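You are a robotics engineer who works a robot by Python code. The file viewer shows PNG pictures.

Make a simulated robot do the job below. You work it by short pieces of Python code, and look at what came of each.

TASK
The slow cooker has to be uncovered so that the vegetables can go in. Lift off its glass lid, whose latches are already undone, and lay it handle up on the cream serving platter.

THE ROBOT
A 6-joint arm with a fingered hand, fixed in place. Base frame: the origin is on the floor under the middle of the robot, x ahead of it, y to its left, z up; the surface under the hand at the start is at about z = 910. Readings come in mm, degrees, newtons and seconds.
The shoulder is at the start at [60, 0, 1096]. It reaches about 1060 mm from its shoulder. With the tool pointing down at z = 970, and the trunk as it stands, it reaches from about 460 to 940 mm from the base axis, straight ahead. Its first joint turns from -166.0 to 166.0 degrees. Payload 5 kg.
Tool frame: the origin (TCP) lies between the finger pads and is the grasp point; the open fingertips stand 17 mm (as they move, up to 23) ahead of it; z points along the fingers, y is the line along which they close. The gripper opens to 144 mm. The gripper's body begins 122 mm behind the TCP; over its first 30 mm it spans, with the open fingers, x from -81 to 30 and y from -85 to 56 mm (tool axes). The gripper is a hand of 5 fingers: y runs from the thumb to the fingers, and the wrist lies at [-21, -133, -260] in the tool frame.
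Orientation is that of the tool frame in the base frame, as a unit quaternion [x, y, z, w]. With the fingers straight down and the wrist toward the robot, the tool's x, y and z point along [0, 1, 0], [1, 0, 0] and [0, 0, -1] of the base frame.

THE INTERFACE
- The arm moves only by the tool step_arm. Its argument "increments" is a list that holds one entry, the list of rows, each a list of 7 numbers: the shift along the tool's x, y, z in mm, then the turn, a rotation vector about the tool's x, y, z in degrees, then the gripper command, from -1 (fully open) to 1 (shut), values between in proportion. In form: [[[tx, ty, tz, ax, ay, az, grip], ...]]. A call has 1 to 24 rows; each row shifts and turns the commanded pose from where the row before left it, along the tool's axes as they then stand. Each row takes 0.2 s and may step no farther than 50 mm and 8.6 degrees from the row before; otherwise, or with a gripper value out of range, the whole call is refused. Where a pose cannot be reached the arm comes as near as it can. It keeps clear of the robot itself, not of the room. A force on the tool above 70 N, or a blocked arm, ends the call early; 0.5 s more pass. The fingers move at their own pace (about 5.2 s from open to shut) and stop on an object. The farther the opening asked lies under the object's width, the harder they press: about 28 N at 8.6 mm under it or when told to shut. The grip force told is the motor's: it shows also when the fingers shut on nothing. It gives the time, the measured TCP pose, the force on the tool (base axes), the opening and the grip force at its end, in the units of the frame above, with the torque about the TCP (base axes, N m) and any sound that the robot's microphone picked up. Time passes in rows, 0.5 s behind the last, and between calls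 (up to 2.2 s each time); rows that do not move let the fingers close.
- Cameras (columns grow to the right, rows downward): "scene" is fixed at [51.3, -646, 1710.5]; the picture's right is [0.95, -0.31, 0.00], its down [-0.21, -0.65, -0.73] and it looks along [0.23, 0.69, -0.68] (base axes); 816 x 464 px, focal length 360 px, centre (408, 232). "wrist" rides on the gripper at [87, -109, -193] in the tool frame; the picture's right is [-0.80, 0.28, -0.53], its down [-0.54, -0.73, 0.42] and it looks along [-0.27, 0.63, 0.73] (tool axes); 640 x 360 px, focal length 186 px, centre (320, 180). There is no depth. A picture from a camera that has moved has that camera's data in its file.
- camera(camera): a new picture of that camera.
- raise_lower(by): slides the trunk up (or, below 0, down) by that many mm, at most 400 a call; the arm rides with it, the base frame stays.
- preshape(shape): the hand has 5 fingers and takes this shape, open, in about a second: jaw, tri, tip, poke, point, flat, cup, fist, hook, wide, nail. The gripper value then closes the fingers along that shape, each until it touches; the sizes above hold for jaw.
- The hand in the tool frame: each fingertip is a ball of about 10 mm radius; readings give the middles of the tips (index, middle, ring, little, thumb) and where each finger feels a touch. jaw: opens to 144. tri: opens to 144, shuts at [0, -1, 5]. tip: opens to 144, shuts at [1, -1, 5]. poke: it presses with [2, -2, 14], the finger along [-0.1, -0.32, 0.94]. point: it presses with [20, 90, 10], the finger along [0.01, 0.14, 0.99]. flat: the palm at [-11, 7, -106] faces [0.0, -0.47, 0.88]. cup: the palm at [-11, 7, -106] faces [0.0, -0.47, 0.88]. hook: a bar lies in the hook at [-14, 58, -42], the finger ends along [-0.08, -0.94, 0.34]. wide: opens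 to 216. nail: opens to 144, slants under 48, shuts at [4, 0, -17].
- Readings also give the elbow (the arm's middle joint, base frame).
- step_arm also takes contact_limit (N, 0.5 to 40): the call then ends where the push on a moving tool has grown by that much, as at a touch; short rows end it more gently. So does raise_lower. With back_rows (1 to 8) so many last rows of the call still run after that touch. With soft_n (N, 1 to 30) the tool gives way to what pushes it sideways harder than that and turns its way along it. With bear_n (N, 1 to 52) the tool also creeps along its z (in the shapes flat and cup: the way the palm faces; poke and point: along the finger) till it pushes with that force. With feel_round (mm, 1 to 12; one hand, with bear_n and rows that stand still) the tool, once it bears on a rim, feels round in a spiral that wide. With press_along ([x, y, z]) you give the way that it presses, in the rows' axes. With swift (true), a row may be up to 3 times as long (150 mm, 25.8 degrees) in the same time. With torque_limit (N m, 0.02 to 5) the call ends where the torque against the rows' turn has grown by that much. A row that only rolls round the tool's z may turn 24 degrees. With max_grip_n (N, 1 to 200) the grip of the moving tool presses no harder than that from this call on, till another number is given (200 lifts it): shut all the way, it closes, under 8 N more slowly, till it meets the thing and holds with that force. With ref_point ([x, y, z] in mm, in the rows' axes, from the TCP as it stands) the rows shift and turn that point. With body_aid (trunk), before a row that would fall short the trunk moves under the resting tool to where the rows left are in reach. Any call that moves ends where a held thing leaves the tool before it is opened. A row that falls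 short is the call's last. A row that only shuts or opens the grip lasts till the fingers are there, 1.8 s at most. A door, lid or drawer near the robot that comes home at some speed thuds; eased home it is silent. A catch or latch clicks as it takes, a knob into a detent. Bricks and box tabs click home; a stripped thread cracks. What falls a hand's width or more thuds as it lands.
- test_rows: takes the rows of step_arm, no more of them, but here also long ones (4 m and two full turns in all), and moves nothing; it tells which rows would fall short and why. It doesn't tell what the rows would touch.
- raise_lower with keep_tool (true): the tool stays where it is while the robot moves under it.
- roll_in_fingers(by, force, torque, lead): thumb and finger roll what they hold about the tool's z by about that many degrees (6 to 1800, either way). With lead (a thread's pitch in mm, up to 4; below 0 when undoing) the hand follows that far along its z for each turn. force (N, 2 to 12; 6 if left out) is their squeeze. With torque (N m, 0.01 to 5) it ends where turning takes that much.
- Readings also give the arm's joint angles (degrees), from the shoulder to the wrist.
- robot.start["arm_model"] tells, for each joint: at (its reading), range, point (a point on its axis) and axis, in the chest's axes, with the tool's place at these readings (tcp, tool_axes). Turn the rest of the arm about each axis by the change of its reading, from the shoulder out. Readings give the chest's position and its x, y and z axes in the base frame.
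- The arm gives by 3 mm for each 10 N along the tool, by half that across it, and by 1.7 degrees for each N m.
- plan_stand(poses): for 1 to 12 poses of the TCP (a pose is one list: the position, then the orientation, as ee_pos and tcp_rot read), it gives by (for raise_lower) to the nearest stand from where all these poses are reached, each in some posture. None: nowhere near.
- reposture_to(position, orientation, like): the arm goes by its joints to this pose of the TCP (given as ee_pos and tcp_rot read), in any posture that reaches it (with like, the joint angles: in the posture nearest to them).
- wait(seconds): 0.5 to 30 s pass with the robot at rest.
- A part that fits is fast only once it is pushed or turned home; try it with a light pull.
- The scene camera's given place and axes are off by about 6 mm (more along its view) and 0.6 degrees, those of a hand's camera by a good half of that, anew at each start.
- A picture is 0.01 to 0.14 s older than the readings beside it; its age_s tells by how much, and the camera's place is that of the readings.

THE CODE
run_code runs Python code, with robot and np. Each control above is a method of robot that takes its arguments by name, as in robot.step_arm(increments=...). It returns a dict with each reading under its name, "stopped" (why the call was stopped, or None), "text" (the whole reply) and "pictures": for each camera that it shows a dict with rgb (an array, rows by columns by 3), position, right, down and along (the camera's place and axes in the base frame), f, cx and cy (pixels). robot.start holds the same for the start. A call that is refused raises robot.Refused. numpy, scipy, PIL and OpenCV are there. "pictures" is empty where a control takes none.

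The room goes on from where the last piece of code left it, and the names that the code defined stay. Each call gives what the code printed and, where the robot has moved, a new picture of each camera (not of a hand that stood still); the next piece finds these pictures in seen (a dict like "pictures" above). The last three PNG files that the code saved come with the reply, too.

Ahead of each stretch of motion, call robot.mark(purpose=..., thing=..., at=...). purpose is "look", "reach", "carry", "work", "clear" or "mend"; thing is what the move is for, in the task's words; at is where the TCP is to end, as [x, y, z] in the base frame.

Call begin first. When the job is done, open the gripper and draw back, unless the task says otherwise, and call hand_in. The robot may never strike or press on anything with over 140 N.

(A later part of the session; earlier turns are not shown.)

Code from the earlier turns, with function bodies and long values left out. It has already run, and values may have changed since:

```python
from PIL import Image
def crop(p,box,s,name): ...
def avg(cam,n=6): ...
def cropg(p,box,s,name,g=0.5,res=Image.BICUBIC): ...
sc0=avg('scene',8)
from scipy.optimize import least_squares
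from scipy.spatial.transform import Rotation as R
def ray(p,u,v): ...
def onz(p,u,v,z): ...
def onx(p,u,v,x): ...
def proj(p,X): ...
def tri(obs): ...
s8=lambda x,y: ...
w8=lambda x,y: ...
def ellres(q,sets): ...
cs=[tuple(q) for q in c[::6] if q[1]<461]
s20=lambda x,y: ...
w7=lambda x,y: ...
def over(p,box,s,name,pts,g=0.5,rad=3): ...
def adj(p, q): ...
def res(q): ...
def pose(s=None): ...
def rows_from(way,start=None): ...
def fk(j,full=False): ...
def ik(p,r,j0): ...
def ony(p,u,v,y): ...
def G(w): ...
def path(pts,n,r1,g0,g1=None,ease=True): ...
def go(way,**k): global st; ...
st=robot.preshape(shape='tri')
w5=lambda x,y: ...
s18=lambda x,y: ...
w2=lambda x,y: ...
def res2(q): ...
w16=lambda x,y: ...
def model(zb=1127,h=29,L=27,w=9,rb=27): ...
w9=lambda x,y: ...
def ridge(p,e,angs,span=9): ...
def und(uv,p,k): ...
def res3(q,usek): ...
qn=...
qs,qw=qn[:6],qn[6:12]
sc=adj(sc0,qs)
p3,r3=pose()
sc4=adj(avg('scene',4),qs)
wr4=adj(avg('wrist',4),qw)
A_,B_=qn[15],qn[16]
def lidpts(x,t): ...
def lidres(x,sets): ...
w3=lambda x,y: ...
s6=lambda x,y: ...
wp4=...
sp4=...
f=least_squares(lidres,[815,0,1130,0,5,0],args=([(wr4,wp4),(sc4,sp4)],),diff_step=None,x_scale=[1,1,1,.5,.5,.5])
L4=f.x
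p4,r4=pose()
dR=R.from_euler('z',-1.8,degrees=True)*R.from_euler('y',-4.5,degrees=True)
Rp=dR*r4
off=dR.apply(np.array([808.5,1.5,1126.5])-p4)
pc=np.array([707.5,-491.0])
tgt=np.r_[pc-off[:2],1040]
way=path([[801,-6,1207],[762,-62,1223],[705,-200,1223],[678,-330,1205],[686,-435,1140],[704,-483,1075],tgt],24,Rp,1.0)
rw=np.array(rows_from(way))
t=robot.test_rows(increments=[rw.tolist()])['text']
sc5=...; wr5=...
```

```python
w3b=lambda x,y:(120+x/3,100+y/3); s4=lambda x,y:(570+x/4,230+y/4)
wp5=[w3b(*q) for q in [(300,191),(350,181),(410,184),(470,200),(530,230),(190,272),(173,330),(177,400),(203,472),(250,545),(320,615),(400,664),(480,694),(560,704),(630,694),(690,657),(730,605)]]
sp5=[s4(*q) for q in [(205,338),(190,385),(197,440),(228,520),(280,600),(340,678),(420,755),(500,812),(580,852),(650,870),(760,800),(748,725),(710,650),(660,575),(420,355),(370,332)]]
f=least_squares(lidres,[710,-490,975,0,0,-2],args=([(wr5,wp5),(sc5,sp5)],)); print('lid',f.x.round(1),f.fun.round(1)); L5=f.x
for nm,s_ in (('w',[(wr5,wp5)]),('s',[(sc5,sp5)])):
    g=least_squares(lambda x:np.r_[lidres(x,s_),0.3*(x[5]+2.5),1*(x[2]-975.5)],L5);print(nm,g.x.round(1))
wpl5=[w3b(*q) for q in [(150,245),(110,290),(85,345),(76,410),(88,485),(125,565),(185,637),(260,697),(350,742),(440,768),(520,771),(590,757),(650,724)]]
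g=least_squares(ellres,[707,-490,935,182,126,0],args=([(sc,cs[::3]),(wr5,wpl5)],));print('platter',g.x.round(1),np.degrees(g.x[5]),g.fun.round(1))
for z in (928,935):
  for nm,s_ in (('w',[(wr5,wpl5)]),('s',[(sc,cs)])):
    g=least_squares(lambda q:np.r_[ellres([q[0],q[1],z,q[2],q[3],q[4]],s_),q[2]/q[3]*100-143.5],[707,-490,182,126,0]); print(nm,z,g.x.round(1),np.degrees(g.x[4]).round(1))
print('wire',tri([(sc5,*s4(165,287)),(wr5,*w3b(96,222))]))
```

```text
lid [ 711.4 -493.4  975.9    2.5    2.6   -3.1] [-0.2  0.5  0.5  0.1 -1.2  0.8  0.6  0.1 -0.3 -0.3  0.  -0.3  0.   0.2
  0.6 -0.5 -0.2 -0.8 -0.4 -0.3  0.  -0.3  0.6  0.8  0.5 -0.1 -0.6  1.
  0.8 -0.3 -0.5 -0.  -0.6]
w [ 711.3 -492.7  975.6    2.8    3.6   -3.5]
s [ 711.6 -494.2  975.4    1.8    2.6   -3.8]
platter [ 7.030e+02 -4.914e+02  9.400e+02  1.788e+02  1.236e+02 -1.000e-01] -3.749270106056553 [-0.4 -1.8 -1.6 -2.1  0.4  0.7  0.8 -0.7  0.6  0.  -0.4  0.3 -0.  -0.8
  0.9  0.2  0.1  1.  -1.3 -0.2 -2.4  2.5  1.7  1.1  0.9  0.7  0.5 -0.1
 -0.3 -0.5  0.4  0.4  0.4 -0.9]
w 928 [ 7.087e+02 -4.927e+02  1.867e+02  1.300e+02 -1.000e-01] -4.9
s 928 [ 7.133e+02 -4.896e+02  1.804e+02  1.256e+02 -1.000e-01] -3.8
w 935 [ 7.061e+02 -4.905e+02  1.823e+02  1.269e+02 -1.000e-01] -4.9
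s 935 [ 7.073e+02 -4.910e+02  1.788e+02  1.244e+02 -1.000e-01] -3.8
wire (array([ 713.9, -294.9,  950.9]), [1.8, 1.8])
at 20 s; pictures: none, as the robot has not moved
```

```python
p5,r5=pose()
Rq=R.from_rotvec(np.radians([-2,-1.5,-0.4]))*r5
d=np.array([-8.5,4.0,0])
robot.mark(purpose='carry',thing='glass lid onto the cream serving platter',at=(p5+d+[0,0,-47]).tolist())
way=path([p5+d+[0,0,-30]],7,Rq,1.0,ease=False)+[(p5+d+[0,0,-30-2*i],Rq,1.0) for i in range(1,16)]
go(way,contact_limit=7)
sc6=adj(avg('scene',4),qs); wr6=adj(avg('wrist',4),qw); st6=st
cropg(sc6,(570,230,816,464),4,'a.png',0.7)
cropg(wr6,(120,100,460,360),3,'c.png',0.7)
```

```text
time_s: 22.5
ee_pos: [703.9, -488.1, 1000.8]
tcp_rot: [0.724, 0.688, 0.025, 0.047]
ft_force: [0.3, -1.1, -5.9]
moment: [0.05, -0.01, 0.03]
grip_width: 1.1
gripper_force: 28.5
shape: tri
fingertips: [[11.1, 10.3, 5.4], [-10.8, 9.2, 5.2], [-36.1, -5.9, -93.2], [-53.0, -8.1, -99.9], [0.4, -13.3, 4.0]]
touch: [[10.8, 3.0, 4.2], [-10.4, 1.3, 3.6], -, -, [0.9, -7.3, 4.3]]
joint angles: [45.6, 46.1, 0.0, 58.2, 23.0, 55.0, -77.0]
elbow: [257.9, -203.4, 1310.1]
joints allow a turn about the tool's z of: [30.0, -20.0]
trunk travel left (down, up): [-505.0, 85.0]
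chest position: [1.6, -1.9, 1095.5]
chest axes: [[1.0, -0.0001, -0.0015], [0.0001, 1.0, 0.0014], [0.0015, -0.0014, 1.0]]
stopped in row 12: the force on the tool changed by as much as was asked; the commanded pose now lies on the row's line, as far along as the tool got
at 22 s; pictures: scene, wrist, a.png, c.png
```

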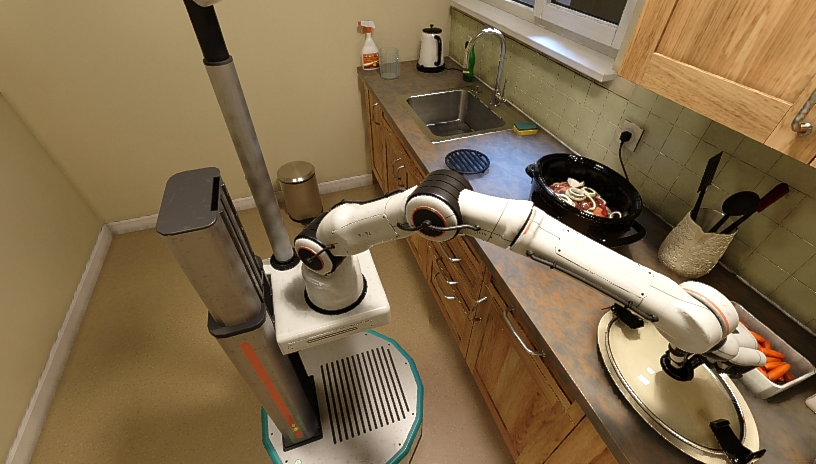

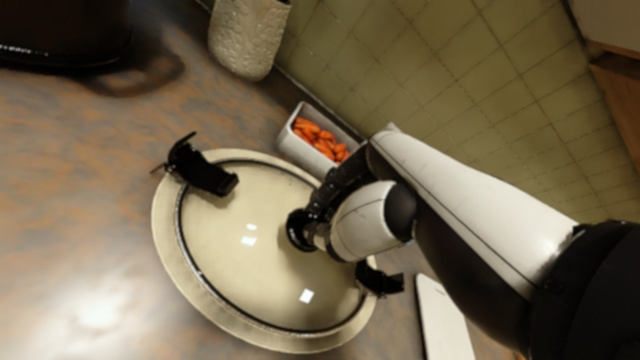

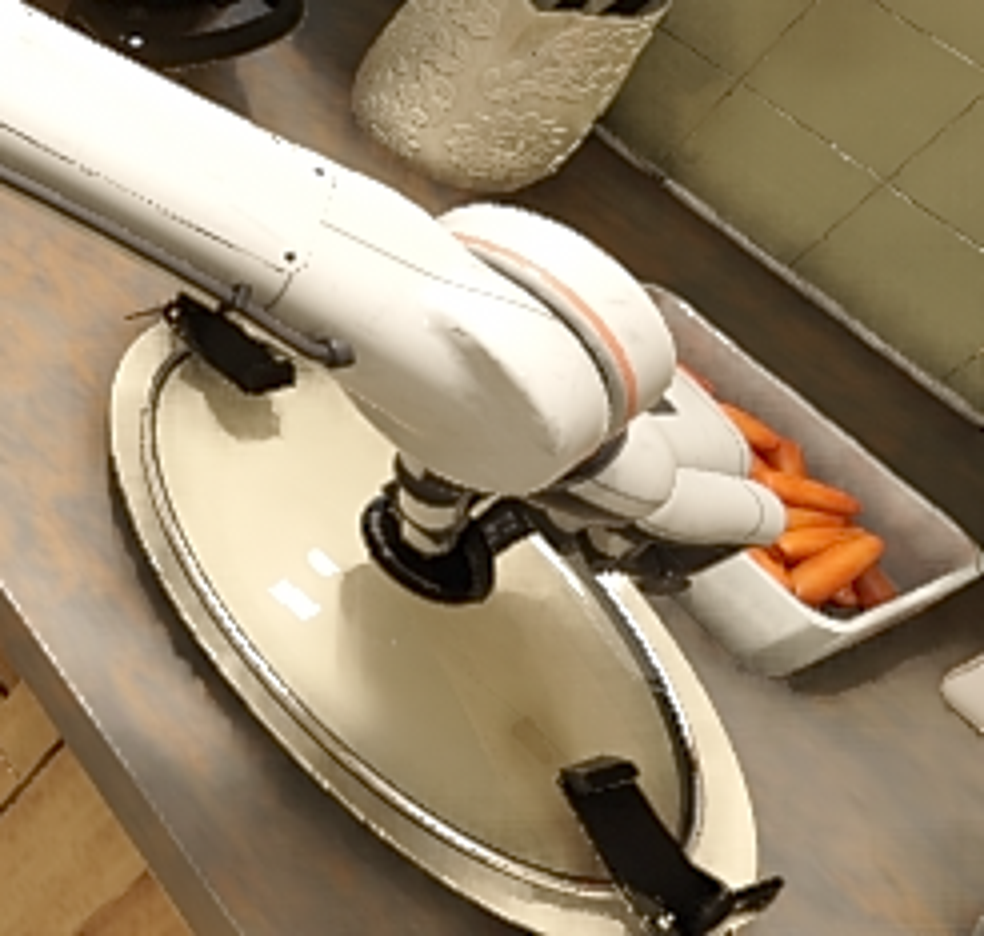

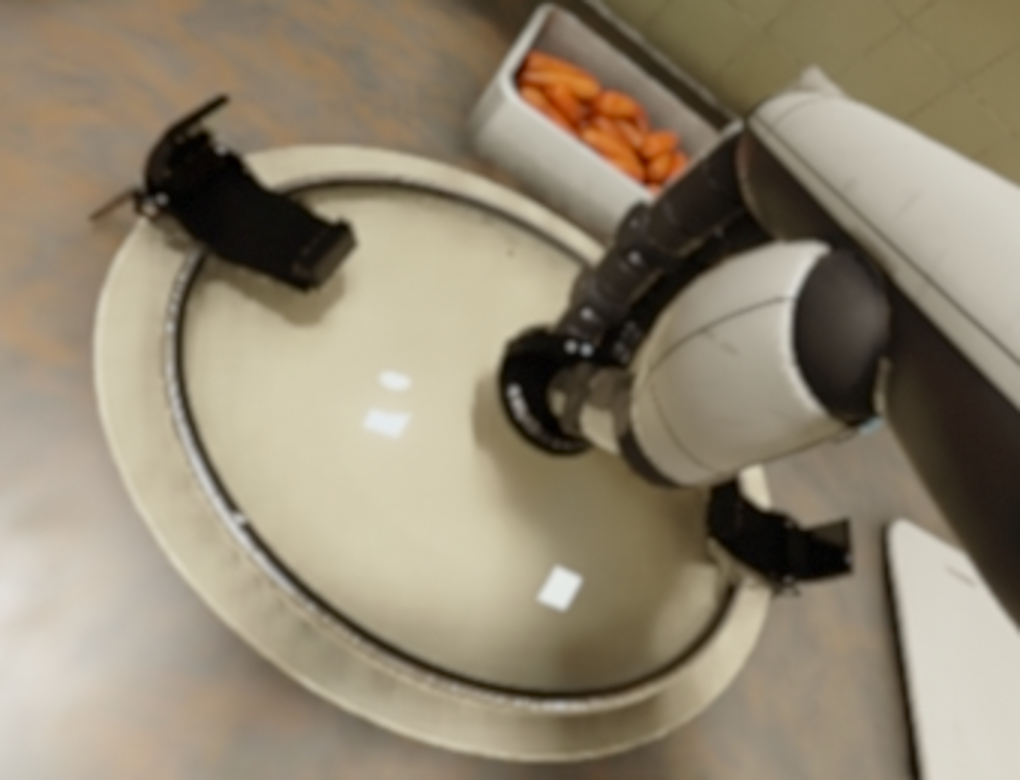

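```python
p6,r6=pose()
go([(p6+[0,0,-1.0*i],r6,1.0) for i in range(1,15)],contact_limit=9)
sc7=adj(avg('scene',4),qs); wr7=adj(avg('wrist',4),qw); st7=st
cropg(sc7,(570,230,816,464),4,'a.png',0.7)
cropg(wr7,(120,100,460,360),3,'c.png',0.7)
```

```text
time_s: 24.3
ee_pos: [703.7, -487.6, 1000.7]
tcp_rot: [0.724, 0.688, 0.025, 0.047]
ft_force: [-0.7, -0.7, -5.9]
moment: [0.03, 0.0, 0.02]
grip_width: 1.4
gripper_force: 28.0
shape: tri
fingertips: [[11.1, 10.3, 5.4], [-10.8, 9.2, 5.2], [-36.1, -5.9, -93.2], [-53.0, -8.1, -99.9], [0.4, -13.3, 4.0]]
touch: [[10.6, 2.9, 4.5], [-11.0, 2.4, 3.7], -, -, [1.1, -7.1, 3.7]]
joint angles: [45.6, 46.1, 0.0, 58.3, 23.0, 55.0, -77.1]
elbow: [254.5, -204.3, 1312.8]
joints allow a turn about the tool's z of: [30.0, -20.0]
trunk travel left (down, up): [-505.0, 85.0]
chest position: [1.6, -1.8, 1095.4]
chest axes: [[1.0, -0.0001, -0.0015], [0.0001, 1.0, 0.0014], [0.0015, -0.0014, 1.0]]
stopped in row 7: the force on the tool changed by as much as was asked; the commanded pose now lies on the row's line, as far along as the tool got
at 24 s; pictures: scene, wrist, a.png, c.png
```

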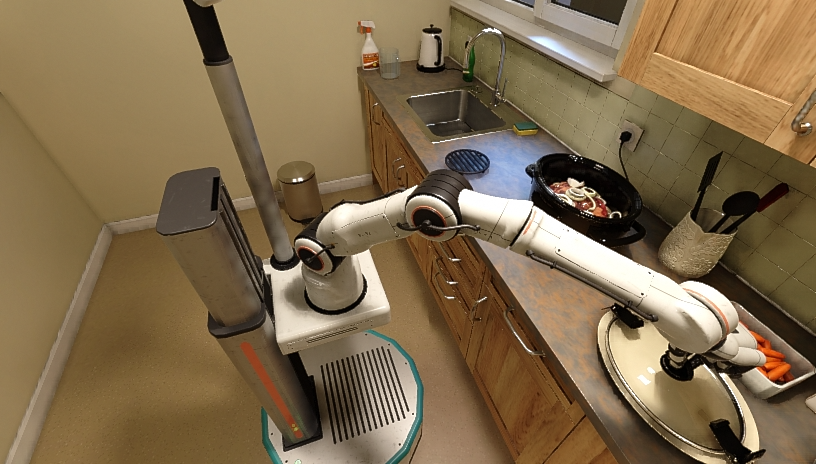

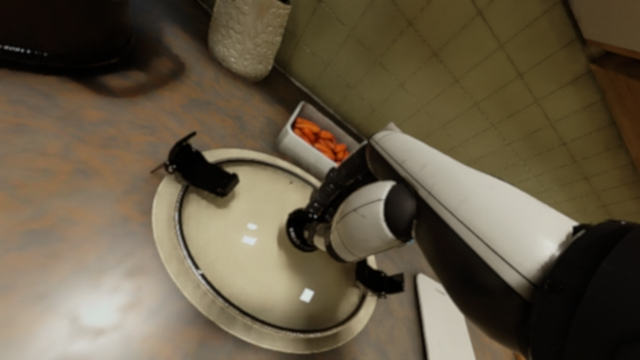

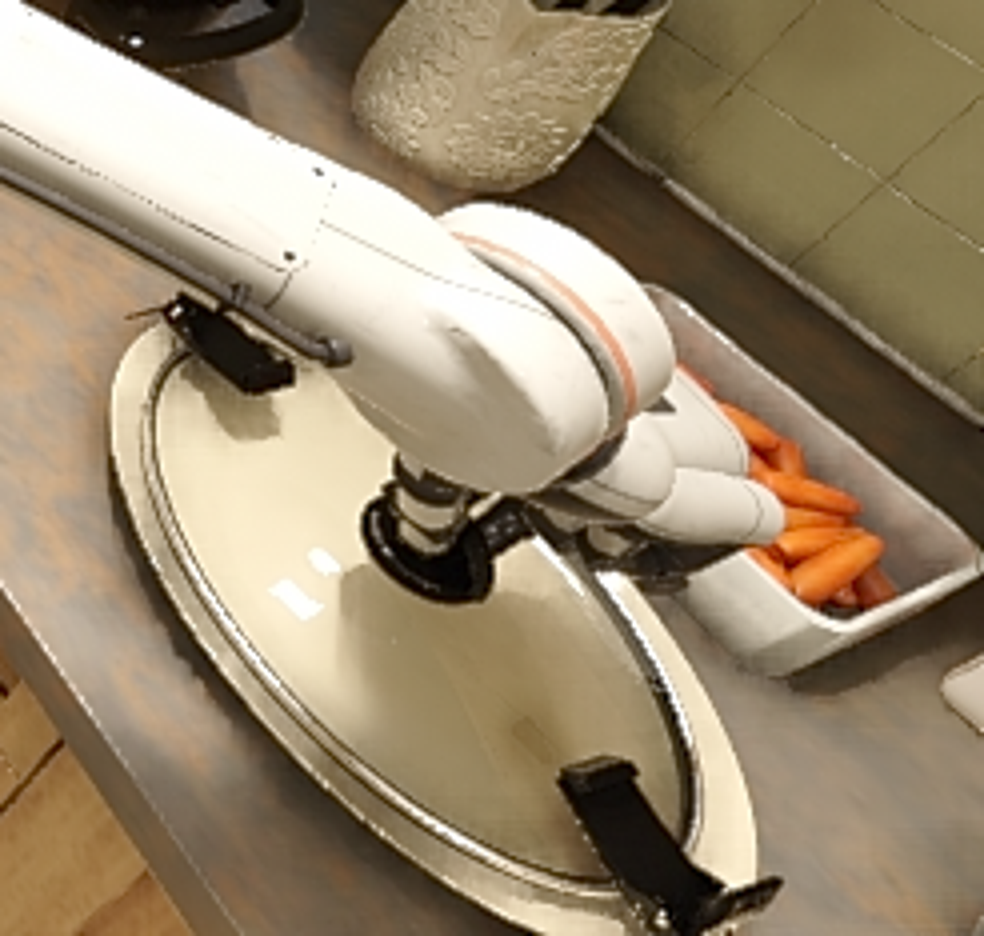

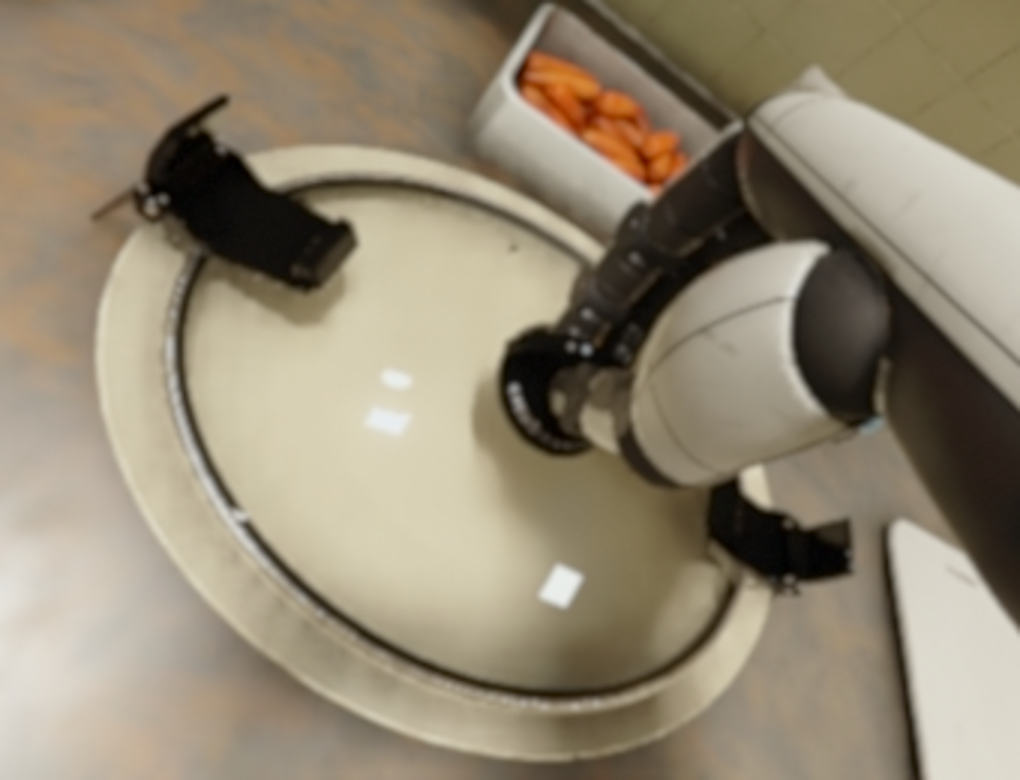

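```python
p7,r7=pose()
end=np.array([640,-440,1130.])
way=[(p7,r7,G(44))]+path([p7+[-2,1,40],p7+[-25,18,95],end],10,r7,-1.0)
t=robot.test_rows(increments=[rows_from(way)])['text']; print(t)
if t.startswith('every row'):
    robot.mark(purpose='clear',thing='glass lid on the cream serving platter',at=end.tolist())
    go(way[:1])
    if st['grip_width']>28:
        go(path([p7+[-2,1,40],p7+[-25,18,95],end],12,r7,-1.0))
    sc8=adj(avg('scene',4),qs); wr8=adj(avg('wrist',4),qw)
    cropg(sc8,(500,130,816,464),3,'a.png',0.7)
    cropg(wr8,(120,60,460,340),3,'c.png',0.7)
    Image.fromarray(np.clip(np.abs(sc8['rgb']-sc0['rgb'])*3,0,255).astype(np.uint8)).save('b.png')
```

```text
every row is in reach
fingertips at the last pose, as now bent (base frame): [[651.0, -430.0, 1125.0], [649.0, -452.0, 1126.0], [622.0, -472.0, 1223.0], [618.0, -489.0, 1230.0], [627.0, -440.0, 1124.0]]
time_s: 26.0
ee_pos: [703.4, -489.2, 1001.7]
tcp_rot: [0.724, 0.688, 0.025, 0.048]
ft_force: [-0.1, -0.1, 0.2]
mean force: [-0.59, 0.31, -0.56]
moment: [0.03, -0.02, -0.01]
grip_width: 44.9
gripper_force: 0.0
shape: tri
fingertips: [[11.9, 32.0, 4.8], [-12.0, 32.2, 5.0], [-35.1, -9.5, -78.5], [-50.5, -12.3, -89.1], [0.1, -34.5, 3.2]]
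joint angles: [45.6, 46.1, 0.0, 58.4, 23.1, 54.8, -77.1]
elbow: [260.8, -200.8, 1312.6]
joints allow a turn about the tool's z of: [30.0, -20.0]
trunk travel left (down, up): [-505.0, 85.0]
chest position: [1.4, -1.5, 1095.5]
chest axes: [[1.0, 0.0, -0.0012], [0.0, 1.0, 0.0011], [0.0012, -0.0011, 1.0]]
time_s: 28.9
ee_pos: [639.8, -438.6, 1129.3]
tcp_rot: [0.724, 0.688, 0.024, 0.049]
ft_force: [-0.4, 0.2, -0.1]
moment: [0.02, 0.06, 0.0]
grip_width: 135.1
gripper_force: 0.0
shape: tri
fingertips: [[11.8, 82.8, 3.9], [-12.5, 81.6, 6.6], [-35.1, -9.5, -78.5], [-51.6, -10.9, -88.6], [0.1, -83.3, 3.1]]
joint angles: [46.6, 27.3, 0.0, 70.4, 18.1, 62.0, -75.2]
elbow: [197.0, -143.5, 1390.3]
joints allow a turn about the tool's z of: [130.0, -40.0]
trunk travel left (down, up): [-505.0, 85.0]
chest position: [1.6, -0.1, 1096.8]
chest axes: [[1.0, 0.0, -0.001], [0.0, 1.0, 0.0009], [0.001, -0.0009, 1.0]]
at 33 s; pictures: scene, wrist, a.png, c.png, b.png
```

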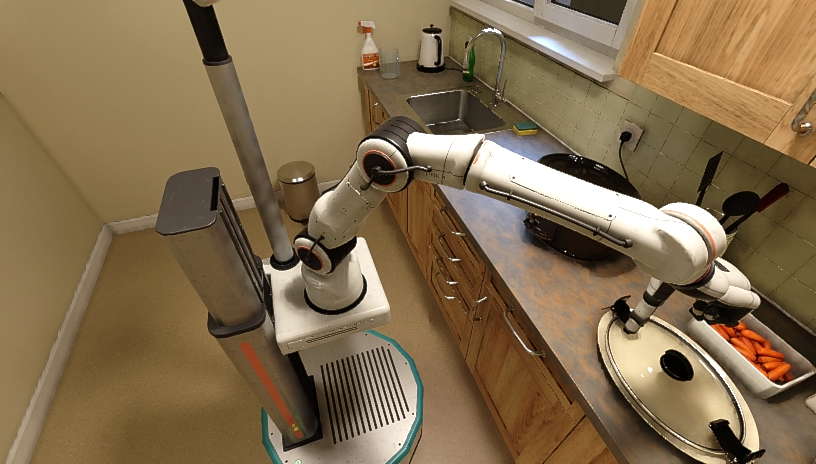

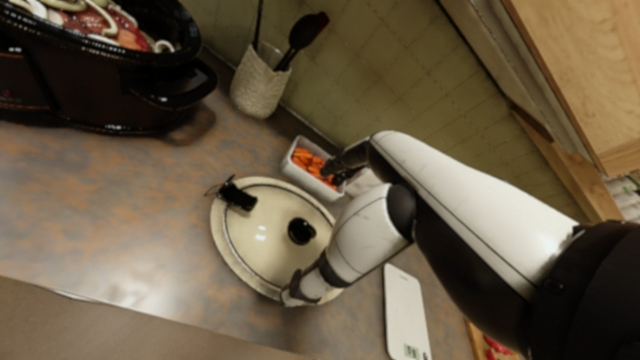

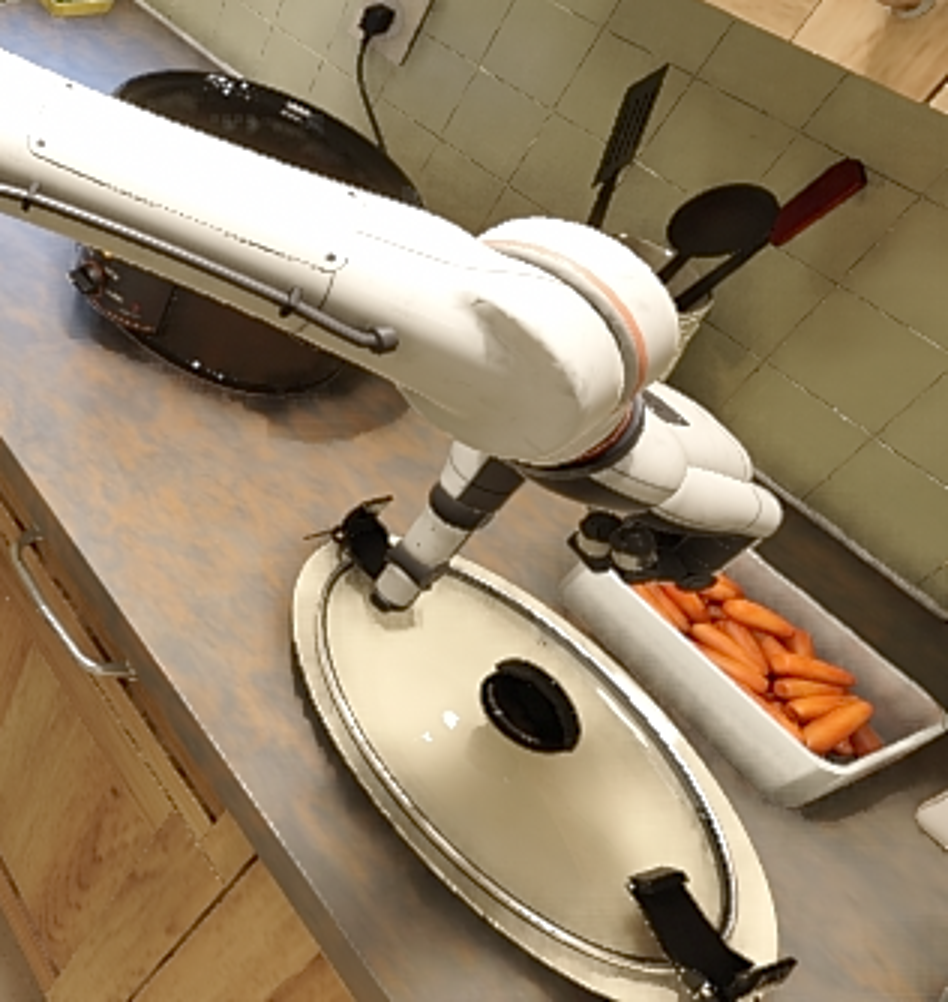

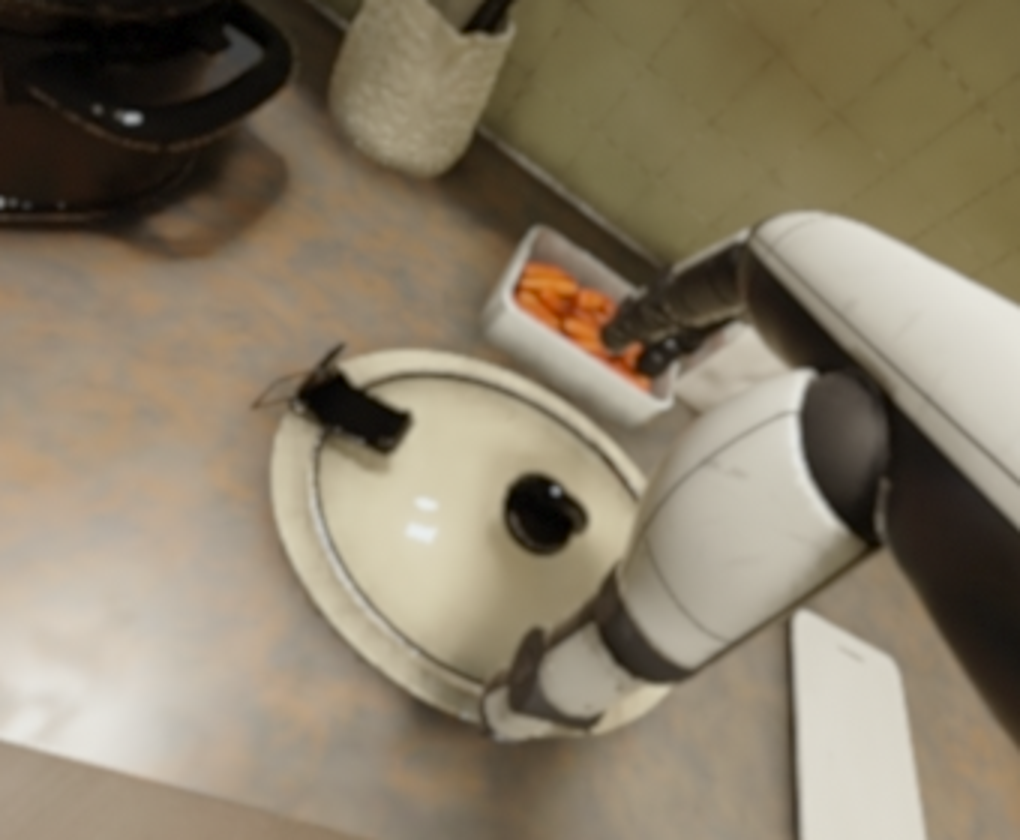

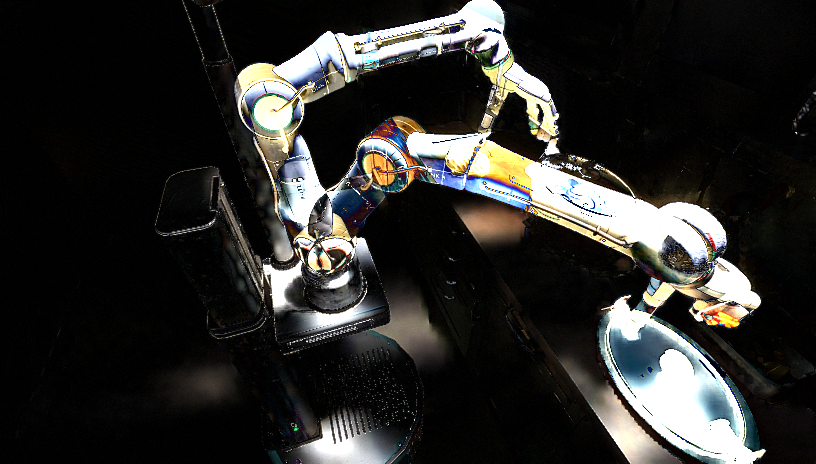

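Request:
hand_in()

```text
Handed in.
```

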